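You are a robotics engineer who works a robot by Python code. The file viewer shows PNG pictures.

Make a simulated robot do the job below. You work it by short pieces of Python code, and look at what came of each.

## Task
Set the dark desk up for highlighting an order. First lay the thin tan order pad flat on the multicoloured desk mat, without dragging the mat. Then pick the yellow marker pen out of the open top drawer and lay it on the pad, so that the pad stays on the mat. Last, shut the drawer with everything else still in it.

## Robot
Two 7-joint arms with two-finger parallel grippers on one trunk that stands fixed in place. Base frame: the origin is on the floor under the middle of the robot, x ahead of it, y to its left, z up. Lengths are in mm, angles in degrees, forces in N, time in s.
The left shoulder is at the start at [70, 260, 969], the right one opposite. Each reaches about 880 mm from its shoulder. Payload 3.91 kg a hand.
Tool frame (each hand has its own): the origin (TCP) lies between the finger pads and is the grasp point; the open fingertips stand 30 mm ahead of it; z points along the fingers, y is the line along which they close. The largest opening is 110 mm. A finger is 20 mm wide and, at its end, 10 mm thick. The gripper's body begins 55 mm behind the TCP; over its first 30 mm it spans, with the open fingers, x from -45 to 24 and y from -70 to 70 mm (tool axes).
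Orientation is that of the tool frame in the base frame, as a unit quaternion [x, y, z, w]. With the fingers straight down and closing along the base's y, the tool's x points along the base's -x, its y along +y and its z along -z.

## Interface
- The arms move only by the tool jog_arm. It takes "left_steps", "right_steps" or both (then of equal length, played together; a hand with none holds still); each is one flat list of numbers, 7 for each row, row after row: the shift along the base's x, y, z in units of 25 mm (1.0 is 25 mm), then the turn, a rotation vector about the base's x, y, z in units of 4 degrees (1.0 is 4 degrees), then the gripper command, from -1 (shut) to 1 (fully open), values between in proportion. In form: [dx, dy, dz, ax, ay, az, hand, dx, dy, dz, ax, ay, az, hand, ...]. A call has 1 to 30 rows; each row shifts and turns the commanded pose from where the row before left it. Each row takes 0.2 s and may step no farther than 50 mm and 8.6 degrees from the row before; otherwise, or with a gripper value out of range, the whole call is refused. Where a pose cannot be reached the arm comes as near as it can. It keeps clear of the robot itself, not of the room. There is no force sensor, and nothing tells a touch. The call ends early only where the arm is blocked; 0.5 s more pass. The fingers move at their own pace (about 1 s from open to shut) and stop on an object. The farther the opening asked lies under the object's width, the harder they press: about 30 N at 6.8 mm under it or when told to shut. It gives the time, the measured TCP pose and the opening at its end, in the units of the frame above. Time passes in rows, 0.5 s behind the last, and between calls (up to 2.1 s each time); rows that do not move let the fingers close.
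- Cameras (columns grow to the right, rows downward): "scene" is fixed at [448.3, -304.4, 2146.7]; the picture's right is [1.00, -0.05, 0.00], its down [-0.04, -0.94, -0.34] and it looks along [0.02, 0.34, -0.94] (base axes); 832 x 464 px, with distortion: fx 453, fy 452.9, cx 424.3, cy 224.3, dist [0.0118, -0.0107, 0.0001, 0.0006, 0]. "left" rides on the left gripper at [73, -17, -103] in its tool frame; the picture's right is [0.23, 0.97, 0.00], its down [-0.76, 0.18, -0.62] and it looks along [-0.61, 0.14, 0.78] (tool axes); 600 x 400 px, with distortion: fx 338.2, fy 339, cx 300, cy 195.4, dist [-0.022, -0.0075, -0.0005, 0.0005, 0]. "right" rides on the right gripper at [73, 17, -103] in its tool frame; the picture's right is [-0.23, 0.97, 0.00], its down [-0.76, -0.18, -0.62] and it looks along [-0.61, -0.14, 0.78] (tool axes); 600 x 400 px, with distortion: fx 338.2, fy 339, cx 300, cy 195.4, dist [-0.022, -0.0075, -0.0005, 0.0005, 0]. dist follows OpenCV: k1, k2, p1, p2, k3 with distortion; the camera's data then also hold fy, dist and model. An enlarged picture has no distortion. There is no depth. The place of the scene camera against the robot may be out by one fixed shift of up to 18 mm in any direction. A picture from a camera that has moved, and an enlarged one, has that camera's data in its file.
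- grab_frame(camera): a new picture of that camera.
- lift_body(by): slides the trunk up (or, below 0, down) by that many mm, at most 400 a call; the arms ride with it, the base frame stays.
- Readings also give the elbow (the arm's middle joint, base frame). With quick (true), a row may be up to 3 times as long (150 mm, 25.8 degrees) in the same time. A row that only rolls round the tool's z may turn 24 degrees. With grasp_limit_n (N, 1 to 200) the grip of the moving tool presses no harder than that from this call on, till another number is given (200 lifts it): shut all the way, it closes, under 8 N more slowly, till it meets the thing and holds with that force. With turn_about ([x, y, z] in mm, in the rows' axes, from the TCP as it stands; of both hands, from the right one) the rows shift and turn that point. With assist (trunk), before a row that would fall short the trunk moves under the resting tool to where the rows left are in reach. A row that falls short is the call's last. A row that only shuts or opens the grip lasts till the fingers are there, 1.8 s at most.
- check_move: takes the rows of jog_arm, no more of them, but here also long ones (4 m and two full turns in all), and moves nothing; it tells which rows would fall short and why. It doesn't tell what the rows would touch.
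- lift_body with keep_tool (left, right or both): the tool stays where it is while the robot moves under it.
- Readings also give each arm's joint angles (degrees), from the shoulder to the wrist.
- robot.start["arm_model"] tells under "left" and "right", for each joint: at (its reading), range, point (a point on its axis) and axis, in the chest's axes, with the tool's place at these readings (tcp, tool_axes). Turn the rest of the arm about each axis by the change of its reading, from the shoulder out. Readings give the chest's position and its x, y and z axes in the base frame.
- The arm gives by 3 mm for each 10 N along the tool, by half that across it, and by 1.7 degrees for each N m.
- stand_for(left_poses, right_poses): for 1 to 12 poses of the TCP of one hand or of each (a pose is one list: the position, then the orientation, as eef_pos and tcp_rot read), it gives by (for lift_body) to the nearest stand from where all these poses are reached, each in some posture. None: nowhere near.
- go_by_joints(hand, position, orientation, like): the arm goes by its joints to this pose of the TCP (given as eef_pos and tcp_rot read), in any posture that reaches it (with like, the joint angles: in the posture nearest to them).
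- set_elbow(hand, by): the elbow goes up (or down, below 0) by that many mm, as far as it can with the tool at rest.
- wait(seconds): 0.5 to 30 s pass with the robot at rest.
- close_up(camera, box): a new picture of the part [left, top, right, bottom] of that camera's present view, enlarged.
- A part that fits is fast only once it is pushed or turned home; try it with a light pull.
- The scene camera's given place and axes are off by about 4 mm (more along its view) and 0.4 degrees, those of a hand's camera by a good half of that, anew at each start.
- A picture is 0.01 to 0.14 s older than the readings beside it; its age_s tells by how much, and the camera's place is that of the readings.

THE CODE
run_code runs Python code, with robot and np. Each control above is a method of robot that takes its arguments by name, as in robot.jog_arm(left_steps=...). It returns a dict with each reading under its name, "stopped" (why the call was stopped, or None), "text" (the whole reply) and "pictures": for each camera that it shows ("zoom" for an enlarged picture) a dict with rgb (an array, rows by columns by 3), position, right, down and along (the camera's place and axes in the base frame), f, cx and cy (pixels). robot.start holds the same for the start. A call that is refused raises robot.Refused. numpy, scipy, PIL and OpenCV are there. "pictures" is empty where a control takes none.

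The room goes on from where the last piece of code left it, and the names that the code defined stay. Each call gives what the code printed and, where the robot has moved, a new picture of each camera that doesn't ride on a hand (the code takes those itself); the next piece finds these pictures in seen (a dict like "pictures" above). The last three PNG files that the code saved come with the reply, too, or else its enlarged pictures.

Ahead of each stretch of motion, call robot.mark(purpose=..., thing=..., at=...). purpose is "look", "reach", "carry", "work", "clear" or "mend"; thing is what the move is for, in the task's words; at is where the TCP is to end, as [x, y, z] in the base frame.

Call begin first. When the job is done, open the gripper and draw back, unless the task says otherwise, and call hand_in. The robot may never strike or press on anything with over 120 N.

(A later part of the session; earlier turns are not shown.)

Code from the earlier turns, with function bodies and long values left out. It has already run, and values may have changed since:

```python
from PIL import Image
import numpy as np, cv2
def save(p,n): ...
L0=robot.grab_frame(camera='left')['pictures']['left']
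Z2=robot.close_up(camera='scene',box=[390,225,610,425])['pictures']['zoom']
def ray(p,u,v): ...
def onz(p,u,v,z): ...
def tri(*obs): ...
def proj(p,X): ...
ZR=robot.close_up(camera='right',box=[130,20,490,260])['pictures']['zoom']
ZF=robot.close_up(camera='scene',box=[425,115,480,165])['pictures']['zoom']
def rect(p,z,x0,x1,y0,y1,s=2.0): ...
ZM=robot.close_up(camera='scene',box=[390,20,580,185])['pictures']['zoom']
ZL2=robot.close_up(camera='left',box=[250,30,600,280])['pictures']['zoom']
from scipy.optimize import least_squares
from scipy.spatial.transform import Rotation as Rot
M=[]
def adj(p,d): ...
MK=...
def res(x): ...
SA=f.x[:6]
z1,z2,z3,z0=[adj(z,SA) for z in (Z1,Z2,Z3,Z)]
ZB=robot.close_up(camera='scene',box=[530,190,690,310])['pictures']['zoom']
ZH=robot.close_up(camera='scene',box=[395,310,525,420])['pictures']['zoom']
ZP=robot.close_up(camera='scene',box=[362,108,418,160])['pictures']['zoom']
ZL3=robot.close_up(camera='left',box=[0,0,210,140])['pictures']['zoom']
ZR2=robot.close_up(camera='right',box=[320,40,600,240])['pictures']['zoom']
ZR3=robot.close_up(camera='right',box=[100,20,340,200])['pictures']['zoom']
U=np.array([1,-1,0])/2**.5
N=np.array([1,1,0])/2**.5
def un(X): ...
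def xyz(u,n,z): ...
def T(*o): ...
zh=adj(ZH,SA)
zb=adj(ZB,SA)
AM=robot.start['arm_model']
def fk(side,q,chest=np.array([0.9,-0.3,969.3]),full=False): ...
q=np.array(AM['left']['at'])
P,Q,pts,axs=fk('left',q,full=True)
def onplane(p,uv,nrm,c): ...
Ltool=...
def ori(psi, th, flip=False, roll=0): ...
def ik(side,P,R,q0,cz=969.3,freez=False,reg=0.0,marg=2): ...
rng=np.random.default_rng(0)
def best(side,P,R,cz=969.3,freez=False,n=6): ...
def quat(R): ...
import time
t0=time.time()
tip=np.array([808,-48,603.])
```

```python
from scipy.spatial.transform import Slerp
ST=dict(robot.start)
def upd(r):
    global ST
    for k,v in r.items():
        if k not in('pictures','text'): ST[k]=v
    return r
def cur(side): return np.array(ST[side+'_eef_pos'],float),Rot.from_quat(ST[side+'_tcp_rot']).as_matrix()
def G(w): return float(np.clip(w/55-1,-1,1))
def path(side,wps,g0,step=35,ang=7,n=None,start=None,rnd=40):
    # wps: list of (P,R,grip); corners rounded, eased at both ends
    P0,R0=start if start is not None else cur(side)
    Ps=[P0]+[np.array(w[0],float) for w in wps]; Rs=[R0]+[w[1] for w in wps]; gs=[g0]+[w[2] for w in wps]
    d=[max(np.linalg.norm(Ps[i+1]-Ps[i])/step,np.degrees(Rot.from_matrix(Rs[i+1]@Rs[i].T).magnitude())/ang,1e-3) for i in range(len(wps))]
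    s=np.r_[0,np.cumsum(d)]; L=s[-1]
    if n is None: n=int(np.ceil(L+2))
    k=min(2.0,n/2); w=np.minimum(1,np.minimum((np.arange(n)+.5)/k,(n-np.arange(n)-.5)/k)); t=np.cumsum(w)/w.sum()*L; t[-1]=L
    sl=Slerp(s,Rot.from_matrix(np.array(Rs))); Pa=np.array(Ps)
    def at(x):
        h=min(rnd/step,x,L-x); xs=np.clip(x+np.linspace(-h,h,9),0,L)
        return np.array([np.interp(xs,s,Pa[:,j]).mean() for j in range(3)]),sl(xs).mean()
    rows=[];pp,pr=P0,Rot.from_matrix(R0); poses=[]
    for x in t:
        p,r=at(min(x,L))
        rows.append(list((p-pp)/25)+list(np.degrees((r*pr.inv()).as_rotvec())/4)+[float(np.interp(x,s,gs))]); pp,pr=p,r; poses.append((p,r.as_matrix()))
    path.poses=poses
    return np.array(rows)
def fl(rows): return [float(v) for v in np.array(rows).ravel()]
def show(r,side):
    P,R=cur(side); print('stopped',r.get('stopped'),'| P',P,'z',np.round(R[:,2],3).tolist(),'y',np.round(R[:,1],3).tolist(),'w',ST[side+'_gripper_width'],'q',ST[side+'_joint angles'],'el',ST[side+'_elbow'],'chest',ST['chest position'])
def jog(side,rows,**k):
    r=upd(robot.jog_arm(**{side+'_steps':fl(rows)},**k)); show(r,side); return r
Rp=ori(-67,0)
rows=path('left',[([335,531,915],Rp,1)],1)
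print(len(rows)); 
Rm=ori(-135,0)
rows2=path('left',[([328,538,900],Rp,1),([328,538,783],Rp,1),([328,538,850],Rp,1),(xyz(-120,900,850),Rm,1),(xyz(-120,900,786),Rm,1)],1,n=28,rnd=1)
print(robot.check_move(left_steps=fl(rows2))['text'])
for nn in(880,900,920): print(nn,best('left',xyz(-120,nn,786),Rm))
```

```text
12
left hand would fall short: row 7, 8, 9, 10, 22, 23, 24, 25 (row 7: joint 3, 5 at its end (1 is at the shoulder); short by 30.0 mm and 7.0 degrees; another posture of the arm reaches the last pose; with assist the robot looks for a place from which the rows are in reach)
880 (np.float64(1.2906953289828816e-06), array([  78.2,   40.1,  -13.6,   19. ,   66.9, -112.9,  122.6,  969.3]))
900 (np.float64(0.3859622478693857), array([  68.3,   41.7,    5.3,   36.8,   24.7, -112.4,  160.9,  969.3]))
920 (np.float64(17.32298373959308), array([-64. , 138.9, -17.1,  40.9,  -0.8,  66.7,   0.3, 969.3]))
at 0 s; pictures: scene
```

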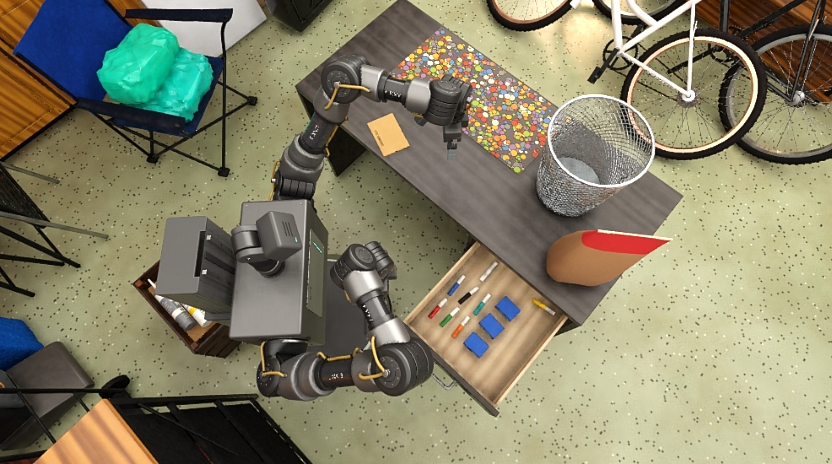

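```python
def follow(side,poses,q0,cz,verbose=False,marg=1):
    q=np.array(q0,float); errs=[];qs=[]
    for i,(P,R) in enumerate(poses):
        c=cz[i] if hasattr(cz,'__len__') else cz
        x,e=ik(side,P,R,q,c,False,reg=0.03,marg=marg); q=x[:7]; errs.append(e);qs.append(q)
        if verbose: print(i,P,round(e,1),q)
    return np.array(errs),np.array(qs)
q0=np.array(ST['left_joint angles'])
for dz in(-80,-40,0,40,80,120):
    path('left',[([328,538,900],Rp,1),([328,538,783],Rp,1),([328,538,850],Rp,1),(xyz(-120,885,850),Rm,1),(xyz(-120,885,786),Rm,1)],1,n=28,rnd=1)
    cz=969.3+dz*np.minimum(1,np.arange(1,29)/8)
    e,qs=follow('left',path.poses,q0,cz); print(dz,e.round(0),qs[12],qs[-1])
print(robot.stand_for(left_poses=[[328,538,783]+quat(Rp),[328,538,880]+quat(Rp),list(xyz(-120,885,786))+quat(Rm),list(xyz(-120,885,840))+quat(Rm)])['text'])
def manifold(side,P,R,cz,n=40):
    rg=np.array(AM[side]['range']); out=[]
    for i in range(n):
        x,e=ik(side,P,R,rng.uniform(rg[:,0],rg[:,1]),cz,marg=0.5)
        if e<0.5: out.append(np.r_[x[:7],fk(side,x[:7],np.array([.9,-.3,cz]),True)[2][3]])
    out=np.array(out); return out[np.argsort(out[:,2])] if len(out) else out
print(manifold('left',np.array([328,538,783.]),Rp,969.3))
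print(manifold('left',xyz(-120,885,786),Rm,969.3))
```

```text
-80 [  3.   4.   6.  11.  20.  33.  48.  67.  84. 103. 107.  98.  89.  84.
  94. 101. 101.  96.  88.  79.  70.  63.  58.  58.  63.  52.  41.  38.] [ 158.3   63.6 -146.   122.9  -83.    24.6   70.3] [ 119.9   46.7 -146.    33.4  -83.    37.2  -64.1]
-40 [ 0.  0.  0.  1.  8. 19. 35. 53. 72. 93. 97. 88. 76. 71. 83. 89. 86. 78.
 69. 58. 48. 40. 36. 37. 45. 37. 29. 26.] [ 152.8   67.7 -146.   121.4  -83.    19.2   67.2] [ 112.5   44.9 -146.    26.3  -83.    41.4  -67.5]
0 [ 0.  0.  0.  0.  0.  7. 22. 40. 61. 83. 86. 75. 61. 54. 69. 75. 69. 59.
 48. 36. 25. 16. 13. 18. 30. 25. 21. 19.] [ 148.2   72.  -146.   120.3  -83.    13.9   63.9] [ 106.4   44.3 -146.    23.2  -79.7   44.6  -66.8]
40 [ 0.  0.  0.  0.  0.  0. 10. 28. 49. 71. 73. 59. 43. 35. 52. 59. 50. 39.
 26. 13.  1.  0.  0.  2. 19. 19. 15. 14.] [ 144.5   76.5 -146.   119.8  -83.     8.9   61. ] [ 101.2   44.2 -146.    22.4  -74.5   46.8  -63.4]
80 [ 0.  0.  0.  0.  0.  0.  0. 15. 36. 57. 57. 41. 22. 14. 33. 40. 30. 17.
  4.  0.  0.  0.  0.  0. 13. 14. 11. 10.] [ 141.6   81.2 -146.   119.9  -83.     4.    58.3] [  95.7   43.9 -146.    21.2  -68.6   48.9  -59.4]
120 [ 0.  0.  0.  0.  0.  0.  0.  1. 21. 41. 38. 20.  0.  0. 11. 19.  8.  0.
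  0.  0.  0.  0.  0.  0.  8. 10.  9.  8.] [ 139.6   86.2 -146.   120.1  -83.    -0.7   55.4] [  90.    43.4 -146.    19.5  -62.1   51.   -54.8]
by: 0.0
[[ -19.9  146.5  -33.2  124.7  -15.2   18.7   64.1  199.3  482.8 1248.5]
 [ -18.5  144.7  -31.5  124.7  -18.5   18.6   63.7  191.   491.6 1245. ]
 [ -15.   139.7  -27.1  124.6  -27.6   18.3   62.8  169.7  515.4 1232.1]
 [ -12.8  136.1  -24.1  124.5  -33.6   18.1   62.1  156.8  531.  1220.8]
 [  -3.4  105.     5.2  122.9  -83.1   13.5   57.8  107.6  624.5 1068.2]
 [  -3.4  105.     5.2  122.8  -83.2   13.5   57.8  107.6  624.5 1068. ]
 [  -3.5  104.9    5.4  122.8  -83.3   13.4   57.8  107.6  624.7 1067.5]
 [  -3.5  104.8    5.5  122.8  -83.4   13.4   57.8  107.6  624.8 1067.2]
 [  -3.5  104.8    5.5  122.8  -83.4   13.4   57.8  107.6  624.8 1067. ]
 [ 106.2    5.2   88.2  122.8   81.4   13.7   73.7  429.7  324.9 1074.7]
 [ 111.8    5.2   94.1  123.2   72.8   14.8   73.1  418.8  325.1 1106.3]
 [ 114.     5.4   96.4  123.4   69.4   15.2   72.8  413.6  325.9 1118.6]
 [ 117.1    5.8   99.6  123.6   64.7   15.7   72.4  405.5  328.3 1134.8]
 [ 117.7    5.9  100.3  123.6   63.7   15.8   72.3  403.9  328.8 1138. ]
 [ 119.8    6.3  102.5  123.8   60.5   16.1   72.   397.7  331.1 1148.7]
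 [ 121.1    6.5  103.8  123.8   58.4   16.3   71.8  393.6  332.8 1155.3]
 [ 124.3    7.4  107.2  124.    53.3   16.7   71.4  382.9  337.8 1171. ]
 [ 128.4    8.8  111.7  124.2   46.5   17.3   70.7  367.3  346.1 1190.2]]
[[  74.9   41.1  -11.3   25.1   59.6 -114.4  130.1  357.8  504.   923.6]
 [  74.9   41.1  -11.3   25.1   59.6 -114.5  130.1  357.8  504.   923.5]
 [  74.9   41.1  -11.3   25.1   59.5 -114.5  130.2  357.7  504.   923.4]
 [ -60.7  138.9   -9.9   47.2  -21.8   63.1  -15.7  331.3  512.4 1080.9]
 [ -60.7  138.9   -9.5   47.1  -22.5   63.1  -16.3  331.4  512.5 1080.4]
 [  85.8   38.1   -5.4    7.3   63.4  -98.9  124.2  371.7  491.   978.5]
 [  87.    38.    -4.4    5.5   63.   -97.   124.4  371.7  490.7  984.7]
 [  89.    37.8   -2.6    2.5   62.1  -93.7  125.2  371.   490.7  995.1]
 [ -63.1  138.1   -2.2   43.   -36.    62.9  -27.4  335.2  513.3 1069.1]
 [ -65.3  137.9    2.3   39.1  -44.1   63.1  -34.5  339.7  512.4 1058.8]
 [  88.1   49.7    5.4    3.3  -62.4  -94.5 -122.5  314.   550.3  992.6]
 [  79.9   47.7   22.3   14.5  -63.6 -106.4 -122.4  317.7  547.7  954.6]
 [  78.2   46.9   25.8   17.2  -63.5 -109.  -122.8  319.7  545.5  946.1]
 [ 112.3   41.1  144.2   35.6   49.5   63.6   41.8  332.9  522.4 1049.7]
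 [ 109.6   42.9  145.3   29.7   56.1   65.2   48.5  328.9  530.4 1034.5]
 [ 109.4   43.1  145.5   29.1   56.6   65.4   49.   328.5  531.2 1033.1]
 [ 109.    43.4  145.9   28.2   57.4   65.8   49.8  327.7  532.4 1030.6]
 [ 108.6   43.7  146.3   27.4   58.    66.2   50.5  327.1  533.4 1028.6]
 [ 115.8   39.5  146.4   42.8   36.    63.    29.8  335.2  513.5 1068.6]
 [ 115.9   39.4  146.5   43.1   35.6   62.9   29.5  335.2  513.1 1069.4]]
at 0 s; pictures: scene
```

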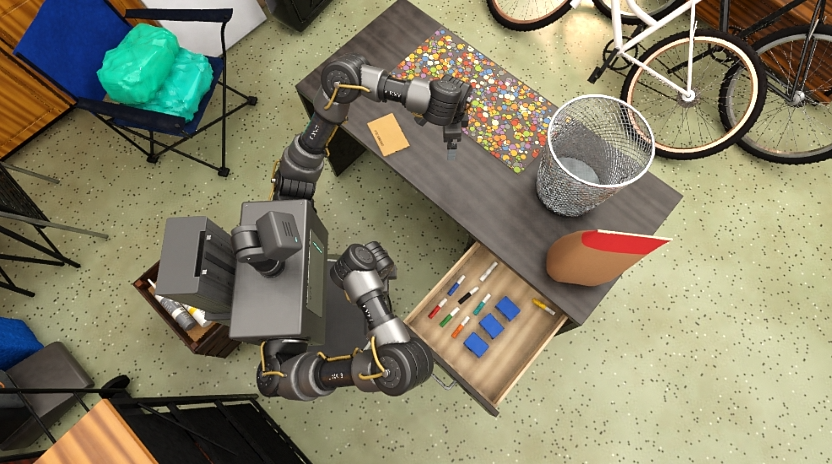

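```python
H1=adj(robot.close_up(camera='scene',box=[420,70,490,165])['pictures']['zoom'],SA)
def boxpts(x0,x1,y0,y1,z0,z1,d=6):
    g=[np.linspace(a,b,max(2,int(abs(b-a)/d)+1)) for a,b in((x0,x1),(y0,y1),(z0,z1))]
    X=np.stack(np.meshgrid(*g,indexing='ij'),-1); m=np.zeros(X.shape[:3],bool); m[[0,-1]]=1;m[:,[0,-1]]=1;m[:,:,[0,-1]]=1
    return X[m]
def wire(img,p,P,R,b,col):
    c=np.array([[x,y,z] for x in b[0:2] for y in b[2:4] for z in b[4:6]]); uv=[proj(p,P+R@v) for v in c]
    for i in range(8):
        for j in(1,2,4):
            if not i&j: cv2.line(img,tuple(np.round(uv[i]).astype(int).tolist()),tuple(np.round(uv[i|j]).astype(int).tolist()),col,1)
def cylpts(c,a,r,l0,l1,d=10):
    a=a/np.linalg.norm(a); b=np.cross(a,[.3,.5,.8]);b/=np.linalg.norm(b); e=np.cross(a,b); t=np.linspace(0,2*np.pi,20,endpoint=False)
    return np.concatenate([c+a*l+r*(np.outer(np.cos(t),b)+np.outer(np.sin(t),e)) for l in np.linspace(l0,l1,max(2,int(abs(l1-l0)/d)+1))])
img=H1['rgb'].copy(); P,R=cur('left')
for b,col in[((-24,24,-55,55,-55,-120),(255,0,0)),((-45,-24,-25,25,-75,-120),(0,255,0)),((-10,10,-65,-55,30,-40),(0,255,255))]: wire(img,H1,P,R,b,col)
cv2.circle(img,tuple(proj(H1,P+R@[73,-17,-103]).astype(int).tolist()),4,(255,255,0),-1)
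_,_,pts,axs=fk('left',q0,full=True)
for i in(4,5,6):
    for l in(-50,0,50): cv2.circle(img,tuple(proj(H1,pts[i]+axs[i]*l).astype(int).tolist()),3,(255,0,255) if l==0 else (255,128,0),-1)
for X in np.r_[cylpts(pts[4],axs[4],37,-45,45,90),cylpts(pts[5],axs[5],37,-45,45,90)]: cv2.circle(img,tuple(proj(H1,X).astype(int).tolist()),1,(255,255,255),-1)
Image.fromarray(img[:,200:650]).resize((900,922),Image.BICUBIC).save('ov.png')
print('box1',[un(onz(z3,*p,625)) for p in[(192,179),(276,262),(218,323),(134,238)]],un(onz(z3,128,243,596)))
print('box top',T((ZL3,128,180),(z3,192,179)),T((ZL3,50,97),(z3,134,236)),T((ZL3,22,247),(z3,276,262)))
print('marker',[un(onz(z3,*p,604)) for p in[(345,199),(416,245),(469,279)]])
print('wall',[un(onz(z3,*p,697)) for p in[(538,296),(548,306),(405,455),(418,460)]])
```

```text
box1 [array([517.1, 478.4, 625. ]), array([583.6, 473.4, 625. ]), array([580.6, 423.5, 625. ]), array([513.9, 428.8, 625. ])] [513.1 430.6 596. ]
box top (array([515.8, 482.5, 597.7]), [3.0, 3.0]) (array([511.6, 433.4, 596.5]), [3.0, 3.0]) (array([583.5, 473.8, 620.9]), [0.7, 0.7])
marker [array([591.6, 535.4, 604. ]), array([639.2, 541.9, 604. ]), array([674.2, 546.8, 604. ])]
wall [array([698.3, 537.3, 697. ]), array([705.6, 536.5, 697. ]), array([696. , 420.5, 697. ]), array([702.8, 423.1, 697. ])]
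at 0 s; pictures: ov.png
```

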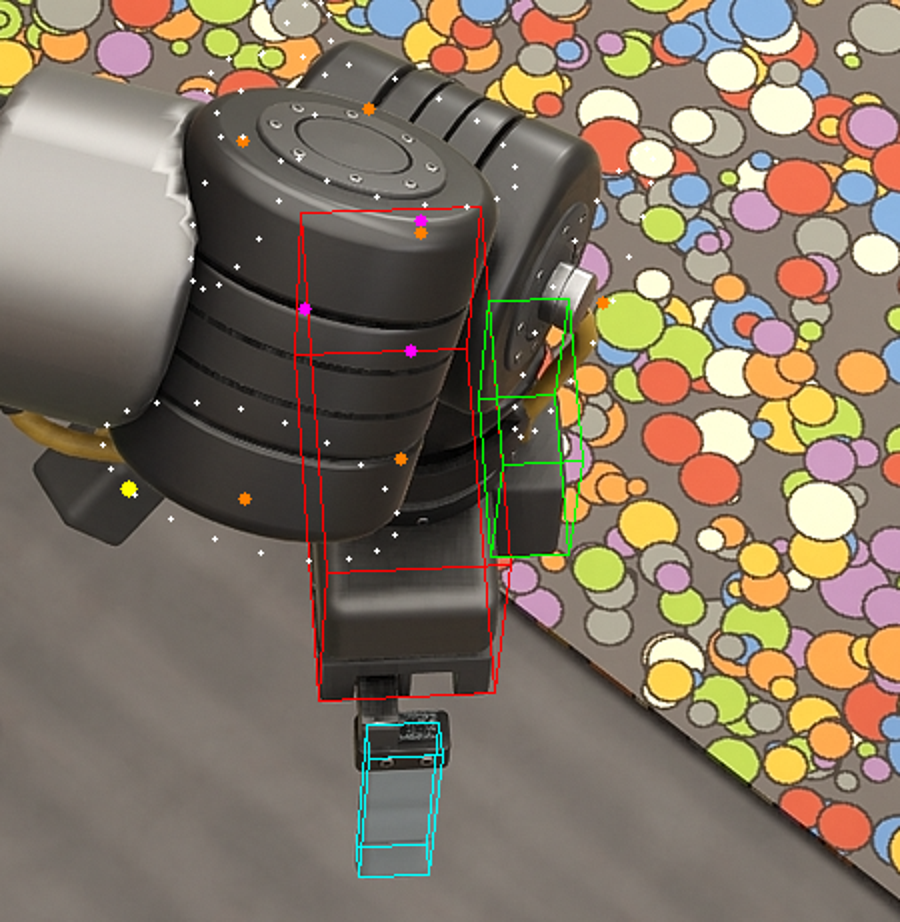

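```python
def handpts(w,side='left'):
    h=w/2; cy=-17 if side=='left' else 17
    d={'tip':np.r_[boxpts(-10,10,h,h+10,30,3,4),boxpts(-10,10,-h-10,-h,30,3,4)],
       'fing':np.r_[boxpts(-11,11,h,h+15,3,-40),boxpts(-11,11,-h-15,-h,3,-40),boxpts(-13,13,h-8,h+19,-40,-55),boxpts(-13,13,-h-19,-h+8,-40,-55)],
       'rail':boxpts(-24,24,-56,56,-55,-88),'neck':cylpts(np.zeros(3),np.array([0,0,-1.]),36,88,160),
       'side':boxpts(-45,-24,-28,28,-70,-120),'cam':boxpts(36,100,cy-26,cy+26,-90,-135)}
    return d
OB={'top':(-600,742,531,1105,729,752),'frame':(300,730,560,1100,699,729),'rwall':(696,705,175,900,590,697),'lwall':(327,337,175,900,590,697),
    'floor':(330,700,175,900,580,596),'box1':(513,585,423,481,596,623),'box2':(505,590,335,405,596,623),'box3':(505,590,250,320,596,623),'white':(405,430,465,560,596,612),
    'panel':(309,721,159,184,570,705),'bag':(540,760,580,800,752,1080),'basket':(310,560,740,1000,752,1150)}
def dist(X,b):
    Y=np.stack([X@U,X@N,X[:,2]],-1); lo=np.array(b[0::2]);hi=np.array(b[1::2])
    q=np.maximum(lo-Y,Y-hi); return (np.linalg.norm(np.maximum(q,0),axis=1)+np.minimum(q.max(1),0)).min()
def armpts(side,q,cz):
    _,_,p,a=fk(side,q,np.array([.9,-.3,cz]),True)
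    return {'j6':cylpts(p[5],a[5],39,-55,55),'j5':cylpts(p[4],a[4],39,-50,50),'fore':cylpts(p[3],p[4]-p[3],42,0,234),'elb':cylpts(p[3],a[3],55,-65,65),'upper':cylpts(p[2],p[3]-p[2],50,0,266)}
def clear(P,R,w,side='left',q=None,cz=None,k=5,skip=(('tip','floor'),),obs=None):
    parts={n:P+v@R.T for n,v in handpts(w,side).items()}
    if q is not None: parts.update(armpts(side,q,cz))
    out=sorted((round(dist(v,b),1),n,o) for n,v in parts.items() for o,b in (obs or OB).items() if (n,o) not in skip)
    return [(float(a),b,c) for a,b,c in out[:k]]
mc=xyz(630,540.6,604); md=np.array([np.cos(np.radians(-37.1)),np.sin(np.radians(-37.1)),0]); mp=np.array([-md[1],md[0],0])
def gpose(psi,th,w=110,gap=6,roll=0,flip=True,along=0):
    R=ori(psi,th,flip,roll); yf=R[:,1]*np.sign(R[:,1]@mp); h=np.cross(yf,[0,0,1]); h/=np.linalg.norm(h)
    mis=np.radians(abs(psi+37.1)); off=(8.5+gap)/np.cos(mis)+12*np.tan(mis)
    # far pad's tip centre
    tipc=mc+md*along+yf*off+h*3; tipc[2]=598+10*abs(R[2,0])
    return tipc-yf*w/2-R[:,2]*30,R
for psi in(-37,-25,-15,-5):
  for th in(45,52,60):
    P,R=gpose(psi,th); x,e=ik('left',P,R,[90,-5,-90,40,-45,-40,-50],770,True,reg=0.01)
    print(psi,th,un(P),round(e,1),x,'\n     ',clear(P,R,110,q=x[:7],cz=x[7]))
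```

```text
-37 45 [617.6 498.  626.3] 0.0 [  96.1  -13.2 -101.7   26.5  -43.9    8.7  -78.2  774.7] 
      [(-8.0, 'cam', 'top'), (8.0, 'j6', 'top'), (11.1, 'neck', 'top'), (11.9, 'rail', 'frame'), (20.0, 'fing', 'box1')]
-37 52 [615.2 497.6 624.3] 0.0 [ 93.3  -4.3 -94.1  43.8 -38.4  -5.3 -78.9 770. ] 
      [(-6.3, 'cam', 'top'), (4.5, 'j5', 'top'), (9.0, 'side', 'box1'), (13.2, 'j6', 'top'), (13.6, 'fing', 'box1')]
-37 60 [612.9 497.3 621.7] 0.0 [ 91.2   1.1 -96.1  54.9 -27.7 -12.2 -77.5 767.8] 
      [(-9.6, 'elb', 'top'), (-6.2, 'j5', 'top'), (-5.3, 'side', 'box1'), (-4.3, 'cam', 'top'), (5.4, 'rail', 'box1')]
-25 45 [625.7 499.  626.3] 0.0 [  96.4  -20.5 -113.1   18.5  -43.5    9.4  -62.5  778.6] 
      [(-4.9, 'cam', 'top'), (20.4, 'fing', 'floor'), (20.5, 'rail', 'frame'), (21.0, 'side', 'box1'), (21.4, 'tip', 'rwall')]
-25 52 [623.5 498.2 624.3] 0.0 [ 93.1  -9.2 -93.   39.4 -41.7 -15.2 -71.3 770.4] 
      [(-1.7, 'cam', 'top'), (9.0, 'side', 'box1'), (16.3, 'rail', 'box1'), (17.8, 'fing', 'floor'), (22.3, 'tip', 'rwall')]
-25 60 [621.3 497.4 621.7] 0.0 [ 91.7  -3.7 -96.6  52.1 -31.8 -23.3 -68.4 768.2] 
      [(-5.3, 'side', 'box1'), (3.0, 'cam', 'top'), (5.4, 'rail', 'box1'), (10.3, 'elb', 'top'), (11.6, 'neck', 'box1')]
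-15 45 [631.5 501.6 626.3] 0.0 [  86.1  -21.   -43.6   13.9  -33.1  -44.7 -118.   778.6] 
      [(-4.6, 'cam', 'top'), (7.5, 'tip', 'rwall'), (20.4, 'fing', 'floor'), (21.0, 'fing', 'rwall'), (21.0, 'side', 'box1')]
-15 52 [629.4 500.4 624.3] 0.0 [ 92.7 -15.6 -91.4  29.5 -44.2 -21.1 -67.9 771.2] 
      [(1.5, 'cam', 'top'), (8.3, 'tip', 'rwall'), (9.0, 'side', 'box1'), (16.3, 'rail', 'box1'), (17.8, 'fing', 'floor')]
-15 60 [627.3 499.3 621.7] 0.0 [ 91.6  -9.2 -96.   45.4 -36.3 -30.2 -62.3 768.8] 
      [(-5.3, 'side', 'box1'), (5.4, 'rail', 'box1'), (8.6, 'cam', 'top'), (9.3, 'tip', 'rwall'), (11.6, 'neck', 'box1')]
-5 45 [635.6 505.6 626.3] 9.0 [  79.7  -21.   -39.7   23.4  -19.9  -57.8 -122.5  787.4] 
      [(-3.4, 'cam', 'top'), (-3.0, 'tip', 'rwall'), (7.9, 'fing', 'rwall'), (16.6, 'fore', 'lwall'), (20.4, 'fing', 'floor')]
-5 52 [633.7 504.1 624.3] 0.0 [ 87.1 -21.  -66.1  18.6 -35.7 -42.  -90.2 773.7] 
      [(-2.3, 'tip', 'rwall'), (2.9, 'cam', 'top'), (9.0, 'side', 'box1'), (10.3, 'fing', 'rwall'), (16.3, 'rail', 'box1')]
-5 60 [631.9 502.6 621.7] 0.0 [ 90.9 -16.6 -94.1  33.3 -39.8 -35.  -59.6 769.2] 
      [(-5.3, 'side', 'box1'), (-1.4, 'tip', 'rwall'), (5.4, 'rail', 'box1'), (11.3, 'side', 'box2'), (11.6, 'neck', 'box1')]
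at 0 s; pictures: none, as the robot has not moved
```

```python
qa=[140,86,-146,120,-83,0,55]
for dz in(130,150,170,190,210):
    x,e=ik('left',np.array([328,538,782.]),Rp,qa,969.3+dz,reg=0.003,marg=1); print('pick',dz,round(e,1),x)
for dz in(0,40,80,120,160,190):
    out=[]
    for nn in(850,860,870,880,890,900):
        x,e=ik('left',xyz(-125,nn,785),Rm,[100,44,-140,30,-70,45,-60],969.3+dz,reg=0.003,marg=1); out.append(round(e,1))
    print('place',dz,np.array(out),x)
print([un(onz(z0,*p,754)) for p in [(321,52),(476,344),(222,146),(576,232)]])
```

```text
pick 130 0.0 [ 130.6   85.1 -146.   118.1  -74.8   -4.4   53.9 1099.3]
pick 150 0.0 [ 125.5   84.  -146.   116.8  -69.9   -6.    53.  1119.3]
pick 170 0.0 [ 120.4   82.7 -146.   115.3  -64.9   -7.3   52.1 1139.3]
pick 190 0.0 [ 115.3   81.1 -146.   113.6  -59.8   -8.3   51.4 1159.3]
pick 210 0.0 [ 110.3   79.3 -146.   111.7  -54.8   -9.1   50.7 1179.3]
place 0 [ 0.   1.4  8.6 15.7 22.9 30. ] [ 105.9   44.7 -146.    22.5  -77.8   44.4  -66.3  969.3]
place 40 [ 0.   0.   3.2 10.4 17.6 24.8] [ 100.6   44.6 -146.    21.6  -72.5   46.7  -62.8 1009.3]
place 80 [ 0.   0.   0.   6.7 14.  21.2] [  95.2   44.3 -146.    20.3  -66.6   48.9  -58.8 1049.3]
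place 120 [ 0.   0.   0.   4.6 11.9 19.2] [  89.4   43.8 -146.    18.6  -60.    51.   -54.1 1089.3]
place 160 [ 0.   0.   0.   4.4 11.7 19.1] [  83.5   43.  -146.    16.5  -52.8   52.9  -48.6 1129.3]
place 190 [ 0.   0.   0.   5.6 13.  20.4] [  79.    42.4 -146.    14.6  -46.9   54.   -43.9 1159.3]
[array([-326.9, 1095.3,  754. ]), array([292.3, 800.3, 754. ]), array([-317.6,  804.4,  754. ]), array([ 287.1, 1096.8,  754. ])]
at 0 s; pictures: none, as the robot has not moved
```

```python
Rm=ori(-45,0)
path('left',[([335,528,885],Rp,1),([328,538,783],Rp,1),([328,538,830],Rp,1),(xyz(-125,869,830),Rm,1),(xyz(-125,869,786),Rm,1)],1,n=28,rnd=1)
e,qs=follow('left',path.poses,q0,969.3+160); print(e.round(0))
if e[2:].max()<3:
    robot.mark(purpose='reach',thing='tan order pad',at=[328,538,783])
    r=upd(robot.lift_body(by=160,keep_tool='left')); show(r,'left')
    rows2=path('left',[([335,528,885],Rp,1),([328,538,783],Rp,1),([328,538,830],Rp,1),(xyz(-125,869,830),Rm,1),(xyz(-125,869,786),Rm,1)],1,n=28,rnd=1)
    print(robot.check_move(left_steps=fl(rows2))['text'])
```

```text
[ 0.  0.  0.  0.  0.  0.  0.  0.  0.  0.  0. 11.  0.  0.  0.  0.  0.  0.
  0.  0.  0.  0.  0.  0.  0.  0.  0.  0.]
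at 0 s; pictures: none, as the robot has not moved
```

```python
for dz in(160,180):
  for hz in(885,860):
    path('left',[([331,534,hz],Rp,1),([328,538,783],Rp,1),([328,538,825],Rp,1),(xyz(-125,869,825),Rm,1),(xyz(-125,869,786),Rm,1)],1,n=28,rnd=1)
    e,qs=follow('left',path.poses,q0,969.3+dz); print(dz,hz,e.round(0),qs[10:13])
```

```text
160 885 [ 0.  0.  0.  0.  0.  0.  0.  0.  0.  0.  2. 14.  5.  0.  0.  0.  0.  0.
  0.  0.  0.  0.  0.  0.  0.  0.  0.  0.] [[ 144.4   78.  -146.   122.1  -83.     7.1   69.7]
 [ 142.2   80.8 -146.   120.9  -83.     4.3   60.8]
 [ 140.4   84.4 -146.   120.5  -83.     0.9   57. ]]
160 860 [0. 0. 0. 0. 0. 0. 0. 0. 0. 0. 0. 0. 0. 0. 0. 0. 0. 0. 0. 0. 0. 0. 0. 0.
 0. 0. 0. 0.] [[ 140.4   77.  -146.   121.8  -79.4    5.2   72.2]
 [ 140.9   82.1 -146.   121.4  -82.2    2.4   62.7]
 [ 138.7   85.3 -146.   120.4  -81.9   -0.6   56.2]]
180 885 [0. 0. 0. 0. 0. 0. 0. 0. 0. 0. 0. 3. 0. 0. 0. 0. 0. 0. 0. 0. 0. 0. 0. 0.
 0. 0. 0. 0.] [[ 141.    78.7 -146.   121.8  -80.6    4.6   69.2]
 [ 141.1   83.3 -146.   121.   -83.     1.9   59.4]
 [ 137.3   85.2 -146.   120.   -80.6   -1.4   55.9]]
180 860 [0. 0. 0. 0. 0. 0. 0. 0. 0. 0. 0. 0. 0. 0. 0. 0. 0. 0. 0. 0. 0. 0. 0. 0.
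 0. 0. 0. 0.] [[ 136.4   77.  -146.   121.1  -76.4    2.7   71.8]
 [ 136.5   82.  -146.   120.6  -78.6    0.1   62. ]
 [ 133.9   84.8 -146.   119.3  -77.6   -2.7   55.4]]
at 0 s; pictures: none, as the robot has not moved
```

```python
robot.mark(purpose='reach',thing='tan order pad',at=[328,538,783])
r=upd(robot.lift_body(by=175,keep_tool='left')); show(r,'left')
rows=path('left',[([329,537,865],Rp,1)],1)
ck=robot.check_move(left_steps=fl(rows)); print(len(rows),ck['text'])
if 'short' not in ck['text']:
    r=jog('left',rows)
    LA=robot.grab_frame(camera='left')['pictures']['left']; save(LA,'la.png')
```

```text
stopped None | P [ 522.   358.6 1038.7] z [0.0, 0.0, -1.0] y [0.002, 1.0, 0.0] w 109.8 q [135.5, 37.0, -136.5, 100.6, -68.5, 31.4, 144.9] el [305.4, 472.1, 1349.6] chest [1.6, 0.5, 1143.1]
12 every row is in reach
stopped None | P [329.  536.8 864.6] z [-0.001, -0.002, -1.0] y [0.92, 0.391, -0.002] w 109.8 q [133.2, 86.5, -138.3, 120.4, -84.3, -0.4, 55.8] el [117.2, 636.1, 1155.6] chest [1.6, 0.3, 1142.8]
at 6 s; pictures: scene, la.png
```

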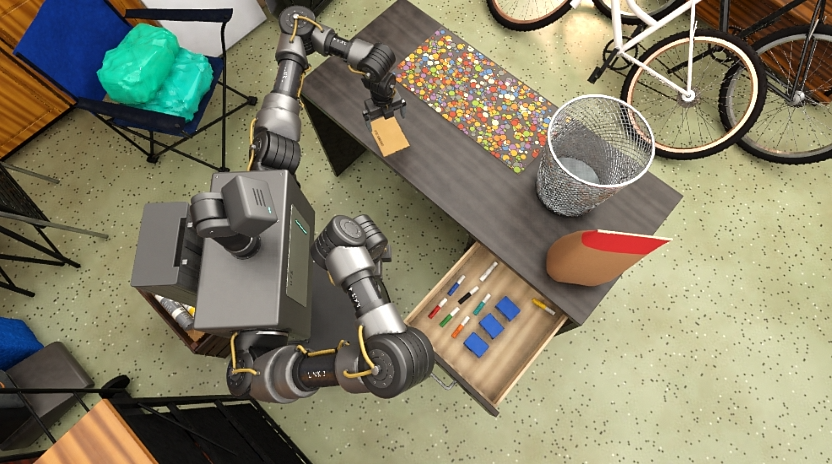

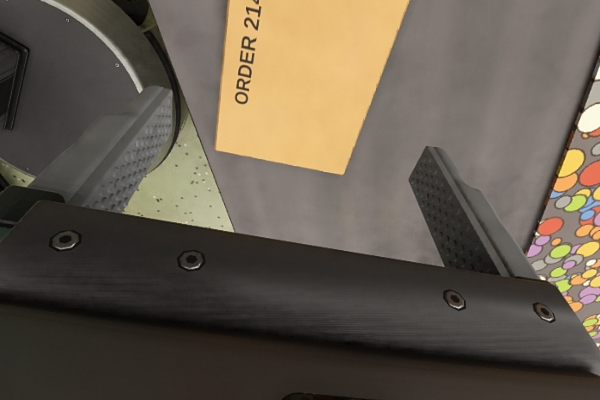

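```python
ZA=robot.close_up(camera='left',box=[130,0,460,220])['pictures']['zoom']; save(ZA,'za.png')
ZA2=robot.close_up(camera='left',box=[420,60,600,270])['pictures']['zoom']; save(ZA2,'za2.png')
H2=robot.close_up(camera='scene',box=[335,30,445,165])['pictures']['zoom']; save(H2,'h2.png')
def padmask(p):
    im=p['rgb'].astype('f4'); return im[...,0]-im[...,2]
def edgefit(p,a,b,ch=padmask,hw=5,n=30):
    # subpixel edge along a->b, returns line (point,dir)
    g=ch(p); a=np.array(a,float);b=np.array(b,float); d=(b-a)/np.linalg.norm(b-a); nn=np.array([-d[1],d[0]]); out=[]
    t=np.arange(-hw,hw+.01,.25)
    for s_ in np.linspace(.08,.92,n):
        c=a+(b-a)*s_; xy=(c+t[:,None]*nn).astype('f4'); v=cv2.remap(g,xy[None,:,0],xy[None,:,1],cv2.INTER_LINEAR)[0]
        gr=np.abs(np.diff(v))**2; out.append(c+nn*((t[:-1]+.125)*gr).sum()/gr.sum())
    out=np.array(out); m=out.mean(0); return m,np.linalg.svd(out-m)[2][0],out
for z in(754,757,760):
    a_,b_=onz(LA,216,150,z),onz(LA,344,174,z); print(z,a_,b_,np.linalg.norm(a_-b_), onz(LA,229,0,z),onz(LA,410,0,z))
```

```text
754 [310.8 456.9 754. ] [400.3 496.  754. ] 97.6215338052849 [271.5 547.8 754. ] [352.7 607.3 754. ]
757 [310.5 458.9 757. ] [398.7 497.4 757. ] 96.24722783899745 [271.7 548.5 757. ] [351.7 607.2 757. ]
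760 [310.1 460.9 760. ] [397.  498.8 760. ] 94.87292187271002 [271.9 549.2 760. ] [350.8 607.  760. ]
at 6 s; pictures: za.png, za2.png, h2.png
```

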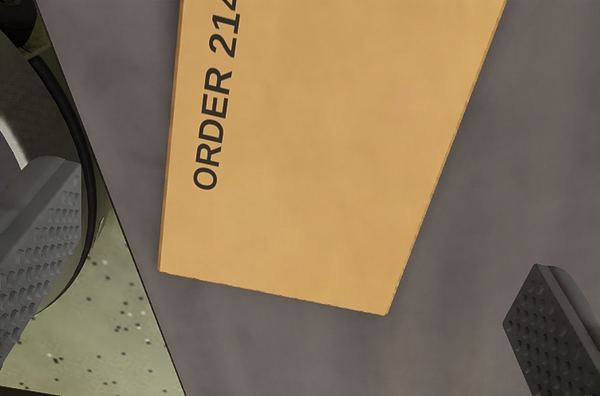

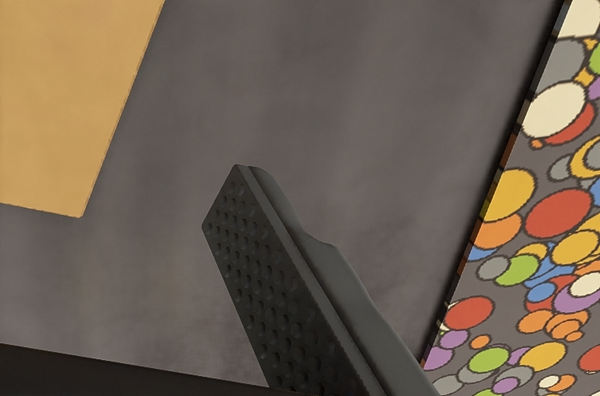

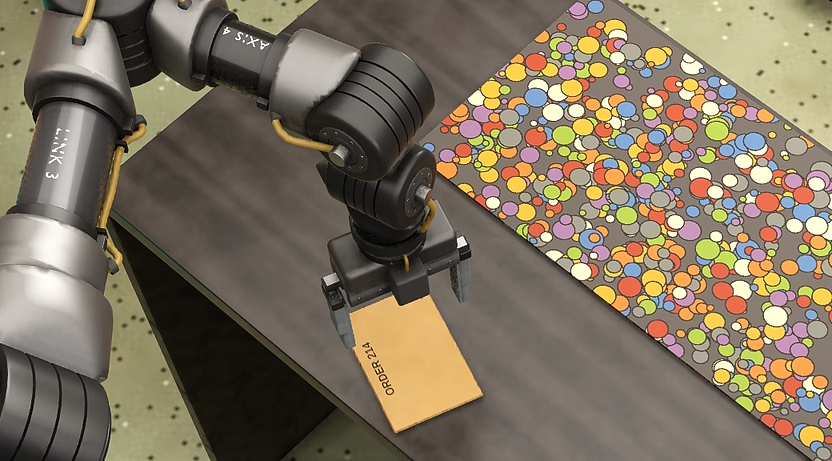

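```python
def cadj(p,d):
    B=np.array([p['right'],p['down'],p['along']],float).T
    return adj(p,np.r_[B@d[:3],B@d[3:6]])
def matches(pa,pb,z,x0,x1,y0,y1,s=1.5,step=26,hw=14,sr=22,thr=.88):
    A=rect(pa,z,x0,x1,y0,y1,s).astype('f4');B=rect(pb,z,x0,x1,y0,y1,s).astype('f4'); out=[]
    for yy in range(hw+sr,A.shape[0]-hw-sr,step):
      for xx in range(hw+sr,A.shape[1]-hw-sr,step):
        t=B[yy-hw:yy+hw,xx-hw:xx+hw]
        if (t.max(2)-t.min(2)).mean()<35 or t.max(2).min()<20 or t.std((0,1)).mean()<20: continue
        r=cv2.matchTemplate(A[yy-hw-sr:yy+hw+sr,xx-hw-sr:xx+hw+sr],t,cv2.TM_CCOEFF_NORMED); _,mx,_,(j,i)=cv2.minMaxLoc(r)
        if mx>thr and 0<j<2*sr and 0<i<2*sr:
            dx=0.5*(r[i,j-1]-r[i,j+1])/(r[i,j-1]-2*mx+r[i,j+1]); dy=0.5*(r[i-1,j]-r[i+1,j])/(r[i-1,j]-2*mx+r[i+1,j])
            out.append((proj(pa,[x0+(xx+j+dx-sr)/s,y1-(yy+i+dy-sr)/s,z]),proj(pb,[x0+xx/s,y1-yy/s,z])))
    return out
ZM2=robot.close_up(camera='scene',box=[390,20,580,185])['pictures']['zoom']
M2=matches(adj(ZM2,SA),ZA2,754,450,750,450,750,step=12,hw=10,thr=.85); M3=matches(ZL2,ZA2,754,450,750,450,750,step=12,hw=10,thr=.85); print(len(M2),len(M3))
Image.fromarray(np.hstack([rect(p,754,450,750,450,750,1.3) for p in (adj(ZM2,SA),ZL2,ZA2)])).save('rect.png')
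ZT=robot.close_up(camera='left',box=[190,90,280,170])['pictures']['zoom']; save(ZT,'zt.png')
ZT2=robot.close_up(camera='left',box=[310,120,450,200])['pictures']['zoom']; save(ZT2,'zt2.png')
```

```text
78 61
at 6 s; pictures: rect.png, zt.png, zt2.png
```

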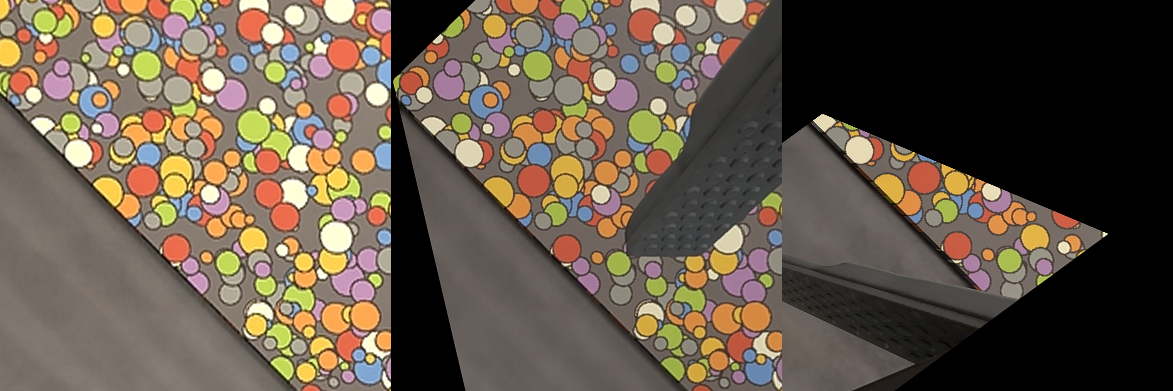

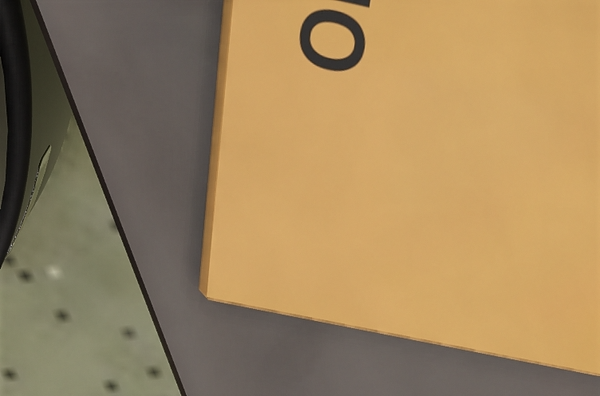

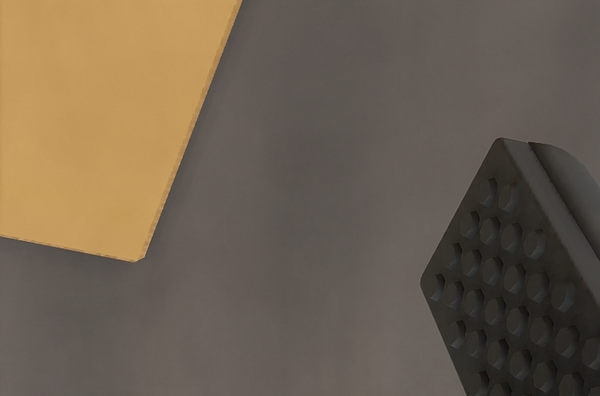

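```python
PA,RA=cur('left')
# pad print matches (scene zoom vs hand zoom)
def gm(pa,pb,z,cx,cy,hw=9,sr=10,s=3):
    A=rect(pa,z,cx-hw-sr,cx+hw+sr,cy-hw-sr,cy+hw+sr,s).astype('f4').mean(2);B=rect(pb,z,cx-hw,cx+hw,cy-hw,cy+hw,s).astype('f4').mean(2)
    r=cv2.matchTemplate(A,B,cv2.TM_CCOEFF_NORMED); _,mx,_,(j,i)=cv2.minMaxLoc(r)
    dx=0.5*(r[i,j-1]-r[i,j+1])/(r[i,j-1]-2*mx+r[i,j+1]); dy=0.5*(r[i-1,j]-r[i+1,j])/(r[i-1,j]-2*mx+r[i+1,j])
    return proj(pa,[cx+(j+dx)/s-sr,cy-(i+dy)/s+sr,z]),proj(pb,[cx,cy,z]),mx
MP=[]
for uv in[(205,178),(213,110),(222,55)]:
    c=onz(ZA,*uv,757); m=gm(adj(ZP,SA),ZA,757,c[0],c[1]); print(m); MP.append(m[:2])
def res2(x):
    S=x[:6];Lc=x[6:12];Rc=x[12:18];zm,zk,zp=x[18:21];n0=x[21:27];n1=x[27:33]
    r=[]
    sm,sm2=adj(ZM,S),adj(ZM2,S); l0=adj(cadj(ZL2,Lc),n0); la2=adj(cadj(ZA2,Lc),n1); la=adj(cadj(ZA,Lc),n1)
    for pa,pb in M[::2]: r+=list((onz(sm,*pa,zm)-onz(l0,*pb,zm))[:2]/.7)
    for pa,pb in M2[::5]: r+=list((onz(sm2,*pa,zm)-onz(la2,*pb,zm))[:2]/.7)
    for pa,pb in M3[::4]: r+=list((onz(l0,*pa,zm)-onz(la2,*pb,zm))[:2]/.7)
    for pa,pb in MP: r+=list((onz(adj(ZP,S),*pa,zp)-onz(la,*pb,zp))[:2]/.4)
    r+=list((onz(adj(ZP,S),589,331,zp-1)-onz(adj(cadj(ZT2,Lc),n1),143,263,zp-1))[:2]/.7)
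    z2_,zr=adj(Z2,S),cadj(ZR,Rc)
    for pr,ps in MK: r+=list((onz(z2_,*ps,zk)-onz(zr,*pr,zk))[:2]/3)
    r+=list((proj(adj(ZF,S),[521.6,292,1010.9])-[401,417])/5)
    r+=list((proj(cadj(ZT2,Lc),PA+RA@[10,55,30])-[499,134])/6)+list((proj(cadj(ZT2,Lc),PA+RA@[-10,55,30])-[418,283])/6)
    r+=list(S[:3]/12)+list(S[3:]/0.3)+list(Lc[:3]/1.5)+list(Lc[3:]/0.17)+list(Rc[:3]/1.5)+list(Rc[3:]/.17)
    r+=list(n0[:3]/.5)+list(n0[3:]/.08)+list(n1[:3]/.5)+list(n1[3:]/.08)
    return np.array(r)
f2=least_squares(res2,np.r_[SA,np.zeros(12),754,604,757,np.zeros(12)],loss='soft_l1')
np.set_printoptions(precision=2)
print(f2.x[:21], np.abs(f2.fun).max(), '\n',np.sqrt(np.diag(np.linalg.inv(f2.jac.T@f2.jac)))[:21]); print(f2.fun[-62:])
print(proj(ZT2,PA+RA@[10,55,30]),proj(ZT2,PA+RA@[-10,55,30]))
np.set_printoptions(precision=1)
```

```text
(array([348.2, 324. ]), array([205., 178.]), 0.9718469381332397)
(array([322.1, 274.4]), array([213. , 110.1]), 0.9646354913711548)
(array([305.1, 238.2]), array([222. ,  55.1]), 0.9587454199790955)
[-18.44  -0.29   5.28   0.03   0.55   0.    -0.2    0.45   1.87   0.08
   0.03  -0.02  -0.4    0.16   0.31  -0.02  -0.08   0.04 752.01 603.05
 752.01] 2.102398375340414 
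 [4.81 4.08 5.27 0.16 0.18 0.13 0.71 0.56 1.55 0.1  0.12 0.12 1.44 1.49
 1.52 0.17 0.17 0.17 1.42 4.8  1.38]
[ 0.15 -0.12  0.25 -0.18  0.21 -0.2  -1.07  0.62  0.36  0.29 -0.47 -0.68
 -0.36  0.93 -0.4  -0.92 -0.01  0.59 -0.03 -1.68  0.87  0.47 -0.15 -2.1
  0.78  0.61  0.02 -0.05 -0.36 -0.23 -0.36  0.15 -1.54 -0.02  0.44  0.11
  1.84  0.   -0.14  0.3   1.25  0.44  0.19 -0.14 -0.26  0.11  0.21 -0.11
 -0.46  0.24 -0.27  0.4   0.37  0.46  0.08  0.31  0.27 -0.27 -0.34  0.05
  0.27 -0.06]
[489.18 137.36] [409.69 286.5 ]
at 6 s; pictures: none, as the robot has not moved
```

```python
SA=f2.x[:6];LC=f2.x[6:12];RC=f2.x[12:18]
zp=752
zpp=adj(ZP,SA)
cs=np.array([onz(zpp,*p,zp-1) for p in[(212,137),(436,43),(589,331),(364,427)]]); print(cs,cs.mean(0),[np.linalg.norm(cs[i]-cs[i-1]) for i in range(4)])
za=cadj(ZA,LC)
Y=np.array([np.cos(np.radians(23)),np.sin(np.radians(23)),0]); X=np.array([Y[1],-Y[0],0])
for a_,b_ in[((158,272),(181,0)),((388,315),(508,0))]:
    m,d,o=edgefit(za,a_,b_); w=np.array([onz(za,*p,zp-1.5) for p in o]); print((w@Y).round(1)[::4], (w@X).round(0)[::4])
print('centre',cs.mean(0)@Y,cs.mean(0)@X,'tcp',PA@Y,PA@X)
for zz in(744,747,750,753):
    print(zz,[round(un(onz(p,*uv,zz))[1],1) for p,uv in[(cadj(ZT,LC),(36,0)),(cadj(ZT,LC),(181,396)),(cadj(ZL3,LC),(10,391)),(cadj(ZL3,LC),(468,3)),(cadj(ZR2,RC),(502,296)),(cadj(ZR2,RC),(600,225)),(adj(ZP,SA),(0,161)),(adj(ZP,SA),(358,460))]])
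# thickness: bottom edge of near end in scene
ZP2=robot.close_up(camera='scene',box=[378,136,414,160])['pictures']['zoom']; save(ZP2,'zp2.png')
ZM3=robot.close_up(camera='left',box=[520,90,600,190])['pictures']['zoom']; save(ZM3,'zm3.png')
```

```text
[[253.1 589.9 751. ]
 [344.2 629.2 751. ]
 [401.5 493.6 751. ]
 [312.  455.6 751. ]] [327.7 542.  751. ] [np.float64(146.6402867796783), np.float64(99.20711577433083), np.float64(147.22815071789546), np.float64(97.17995453040575)]
[463.2 463.2 463.2 463.2 463.2 463.2 463.1 463.1] [-306. -321. -334. -346. -358. -369. -379. -388.]
[562.7 562.7 562.7 562.7 562.6 562.6 562.6 562.5] [-310. -328. -345. -360. -374. -387. -399. -410.]
centre 513.4392777544916 -370.91078211474417 tcp 512.590566558895 -365.5764640602989
744 [np.float64(530.7), np.float64(529.6), np.float64(531.3), np.float64(531.4), np.float64(541.9), np.float64(541.2), np.float64(533.3), np.float64(533.1)]
747 [np.float64(531.9), np.float64(530.9), np.float64(531.5), np.float64(531.6), np.float64(538.2), np.float64(537.4), np.float64(532.3), np.float64(532.1)]
750 [np.float64(533.2), np.float64(532.1), np.float64(531.7), np.float64(531.8), np.float64(534.4), np.float64(533.6), np.float64(531.4), np.float64(531.2)]
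753 [np.float64(534.4), np.float64(533.4), np.float64(531.9), np.float64(532.0), np.float64(530.6), np.float64(529.8), np.float64(530.5), np.float64(530.2)]
at 6 s; pictures: zp2.png, zm3.png
```

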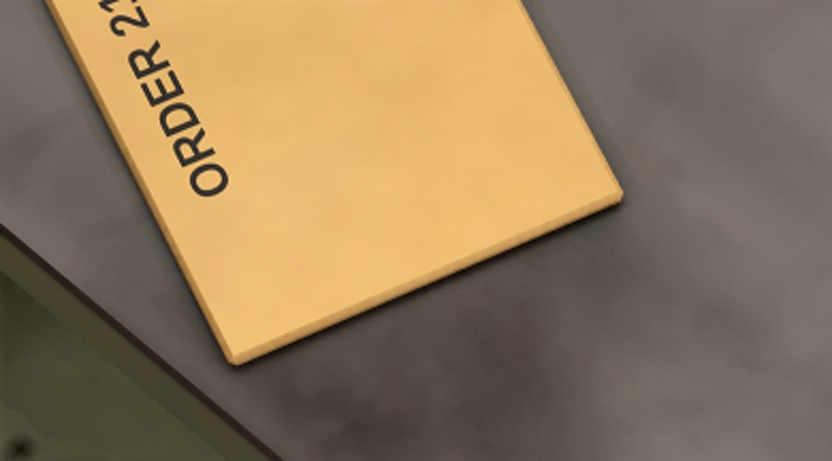

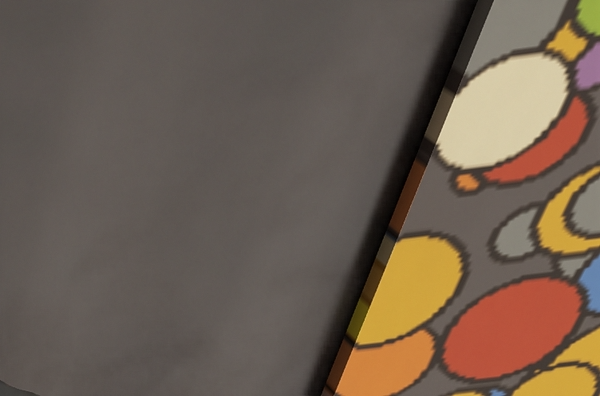

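```python
zm3=cadj(ZM3,LC)
for t_,b_ in[((493,0),(479,0)),((336,396),(322,396))]:
    n_=un(onz(zm3,*t_,752))[1]; print(n_,un(onplane(zm3,b_,N,n_)))
zp2=adj(ZP2,SA)
m,d,o=edgefit(zp2,(240,365),(622,202),hw=6); 
# top-face edge and bottom edge
g=zp2['rgb'].astype(float)
for xx in(300,420,540):
    y0=int(365+(xx-240)*(202-365)/382); print(xx,y0-18,g[y0-18:y0+6,xx,0].astype(int))
xs_=onz(zp2,420,277,752)@X; print(xs_,[onplane(zp2,(420,v),X,xs_+c)[2] for v in(288,) for c in(0,1,1.5)])
```

```text
800.1369231140841 [-108.1  800.1  749.2]
800.7212722512786 [-21.7 800.7 748.5]
300 321 [239 239 241 242 240 230 217 206 199 194 199 194 190 182 174 156 137 100
  56  23  20  32  36  39]
420 270 [238 236 238 238 237 235 227 221 214 208 206 203 197 188 178 153 127  84
  45  22  23  33  35  42]
540 218 [235 237 237 240 241 236 229 220 214 210 210 208 208 200 193 178 145 109
  65  33  18  24  32  35]
-296.62423760963594 [np.float64(747.1180222458361), np.float64(749.0036247417179), np.float64(749.946425989659)]
at 6 s; pictures: none, as the robot has not moved
```

```python
Pg=Y*512.95+X*(-370.9)+np.array([0,0,778.0]); print(Pg)
robot.mark(purpose='reach',thing='tan order pad',at=[float(v) for v in Pg])
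rows=path('left',[(Pg+[0,0,35],Rp,1),(Pg,Rp,1)],1,step=18,rnd=10)
r=jog('left',rows)
LB=robot.grab_frame(camera='left')['pictures']['left']; save(LB,'lb.png')
ZB1=robot.close_up(camera='left',box=[120,30,240,130])['pictures']['zoom']; save(ZB1,'zb1.png')
ZB2=robot.close_up(camera='left',box=[370,100,490,200])['pictures']['zoom']; save(ZB2,'zb2.png')
```

```text
[327.3 541.8 778. ]
stopped None | P [326.9 542.4 779.7] z [0.0, 0.0, -1.0] y [0.92, 0.392, 0.0] w 109.8 q [110.4, 84.3, -133.8, 114.4, -67.6, -7.6, 50.9] el [132.9, 634.2, 1138.3] chest [-0.5, 0.1, 1137.2]
at 10 s; pictures: scene, lb.png, zb1.png, zb2.png
```

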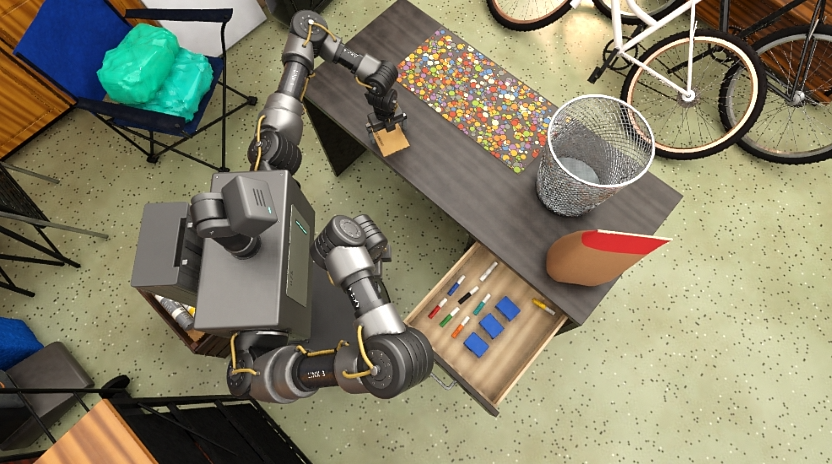

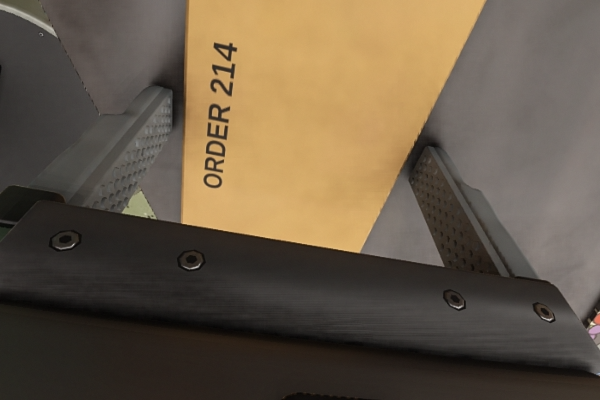

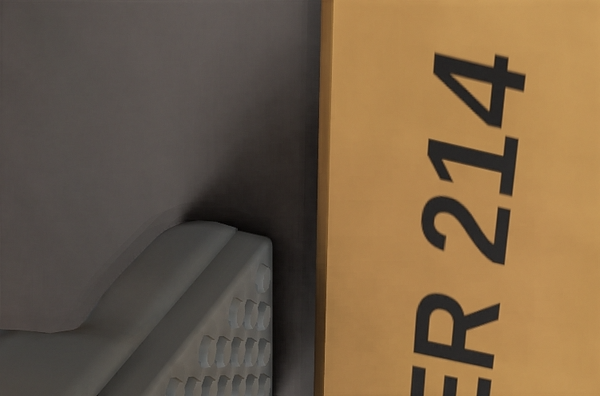

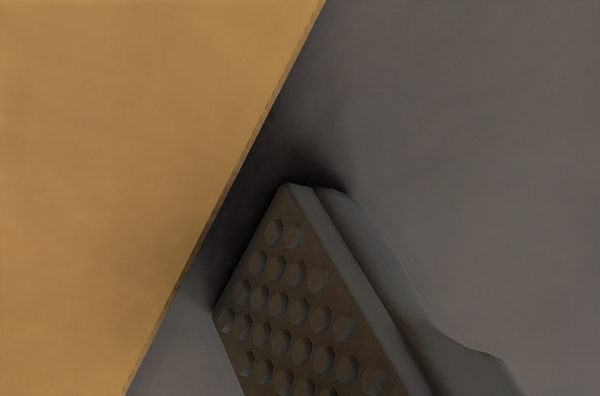

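```python
ZC=robot.close_up(camera='left',box=[150,0,510,240])['pictures']['zoom']; zc=cadj(ZC,LC)
print(ZC['rgb'].shape)
def edgeY(p,segs,z):
    out=[]
    for a_,b_ in segs:
        m,d,o=edgefit(p,a_,b_,hw=7); w=np.array([onz(p,*q,z) for q in o]); out.append((w@Y).mean())
    return np.array(out)
def segs(p): return [(proj(p,Y*y+X*-395+[0,0,751]),proj(p,Y*y+X*-345+[0,0,751])) for y in(463.2,562.65)]
for z in(749,751,753,755):
    e1=edgeY(za,segs(za),z); e2=edgeY(zc,segs(zc),z); print(z,e1,np.diff(e1),e2,np.diff(e2))
c=onz(ZA,222,55,752)
for uv in[(205,178),(213,110),(222,55)]:
    c=onz(za,*uv,752); m=gm(zc,za,752,c[0],c[1],hw=8,sr=5,s=5); print(tri((zc,*m[0]),(za,*m[1])),m[2])
print(cur('left')[0]@Y)
```

```text
(396, 600, 3)
749 [463.  563.1] [100.1] [463.7 564.3] [100.6]
751 [463.3 562.5] [99.2] [464.2 563.2] [99.1]
753 [463.6 561.9] [98.3] [464.7 562.2] [97.5]
755 [463.9 561.2] [97.4] [465.2 561.2] [96.]
(array([306.9, 500.9, 751.3]), [0.3, 0.3]) 0.9820315837860107
(array([296.8, 523.6, 750.5]), [0.3, 0.3]) 0.9812828898429871
(array([290.3, 540.3, 749.5]), [0.3, 0.3]) 0.9795387387275696
512.8456006861849
at 10 s; pictures: 045_zoom.png
```

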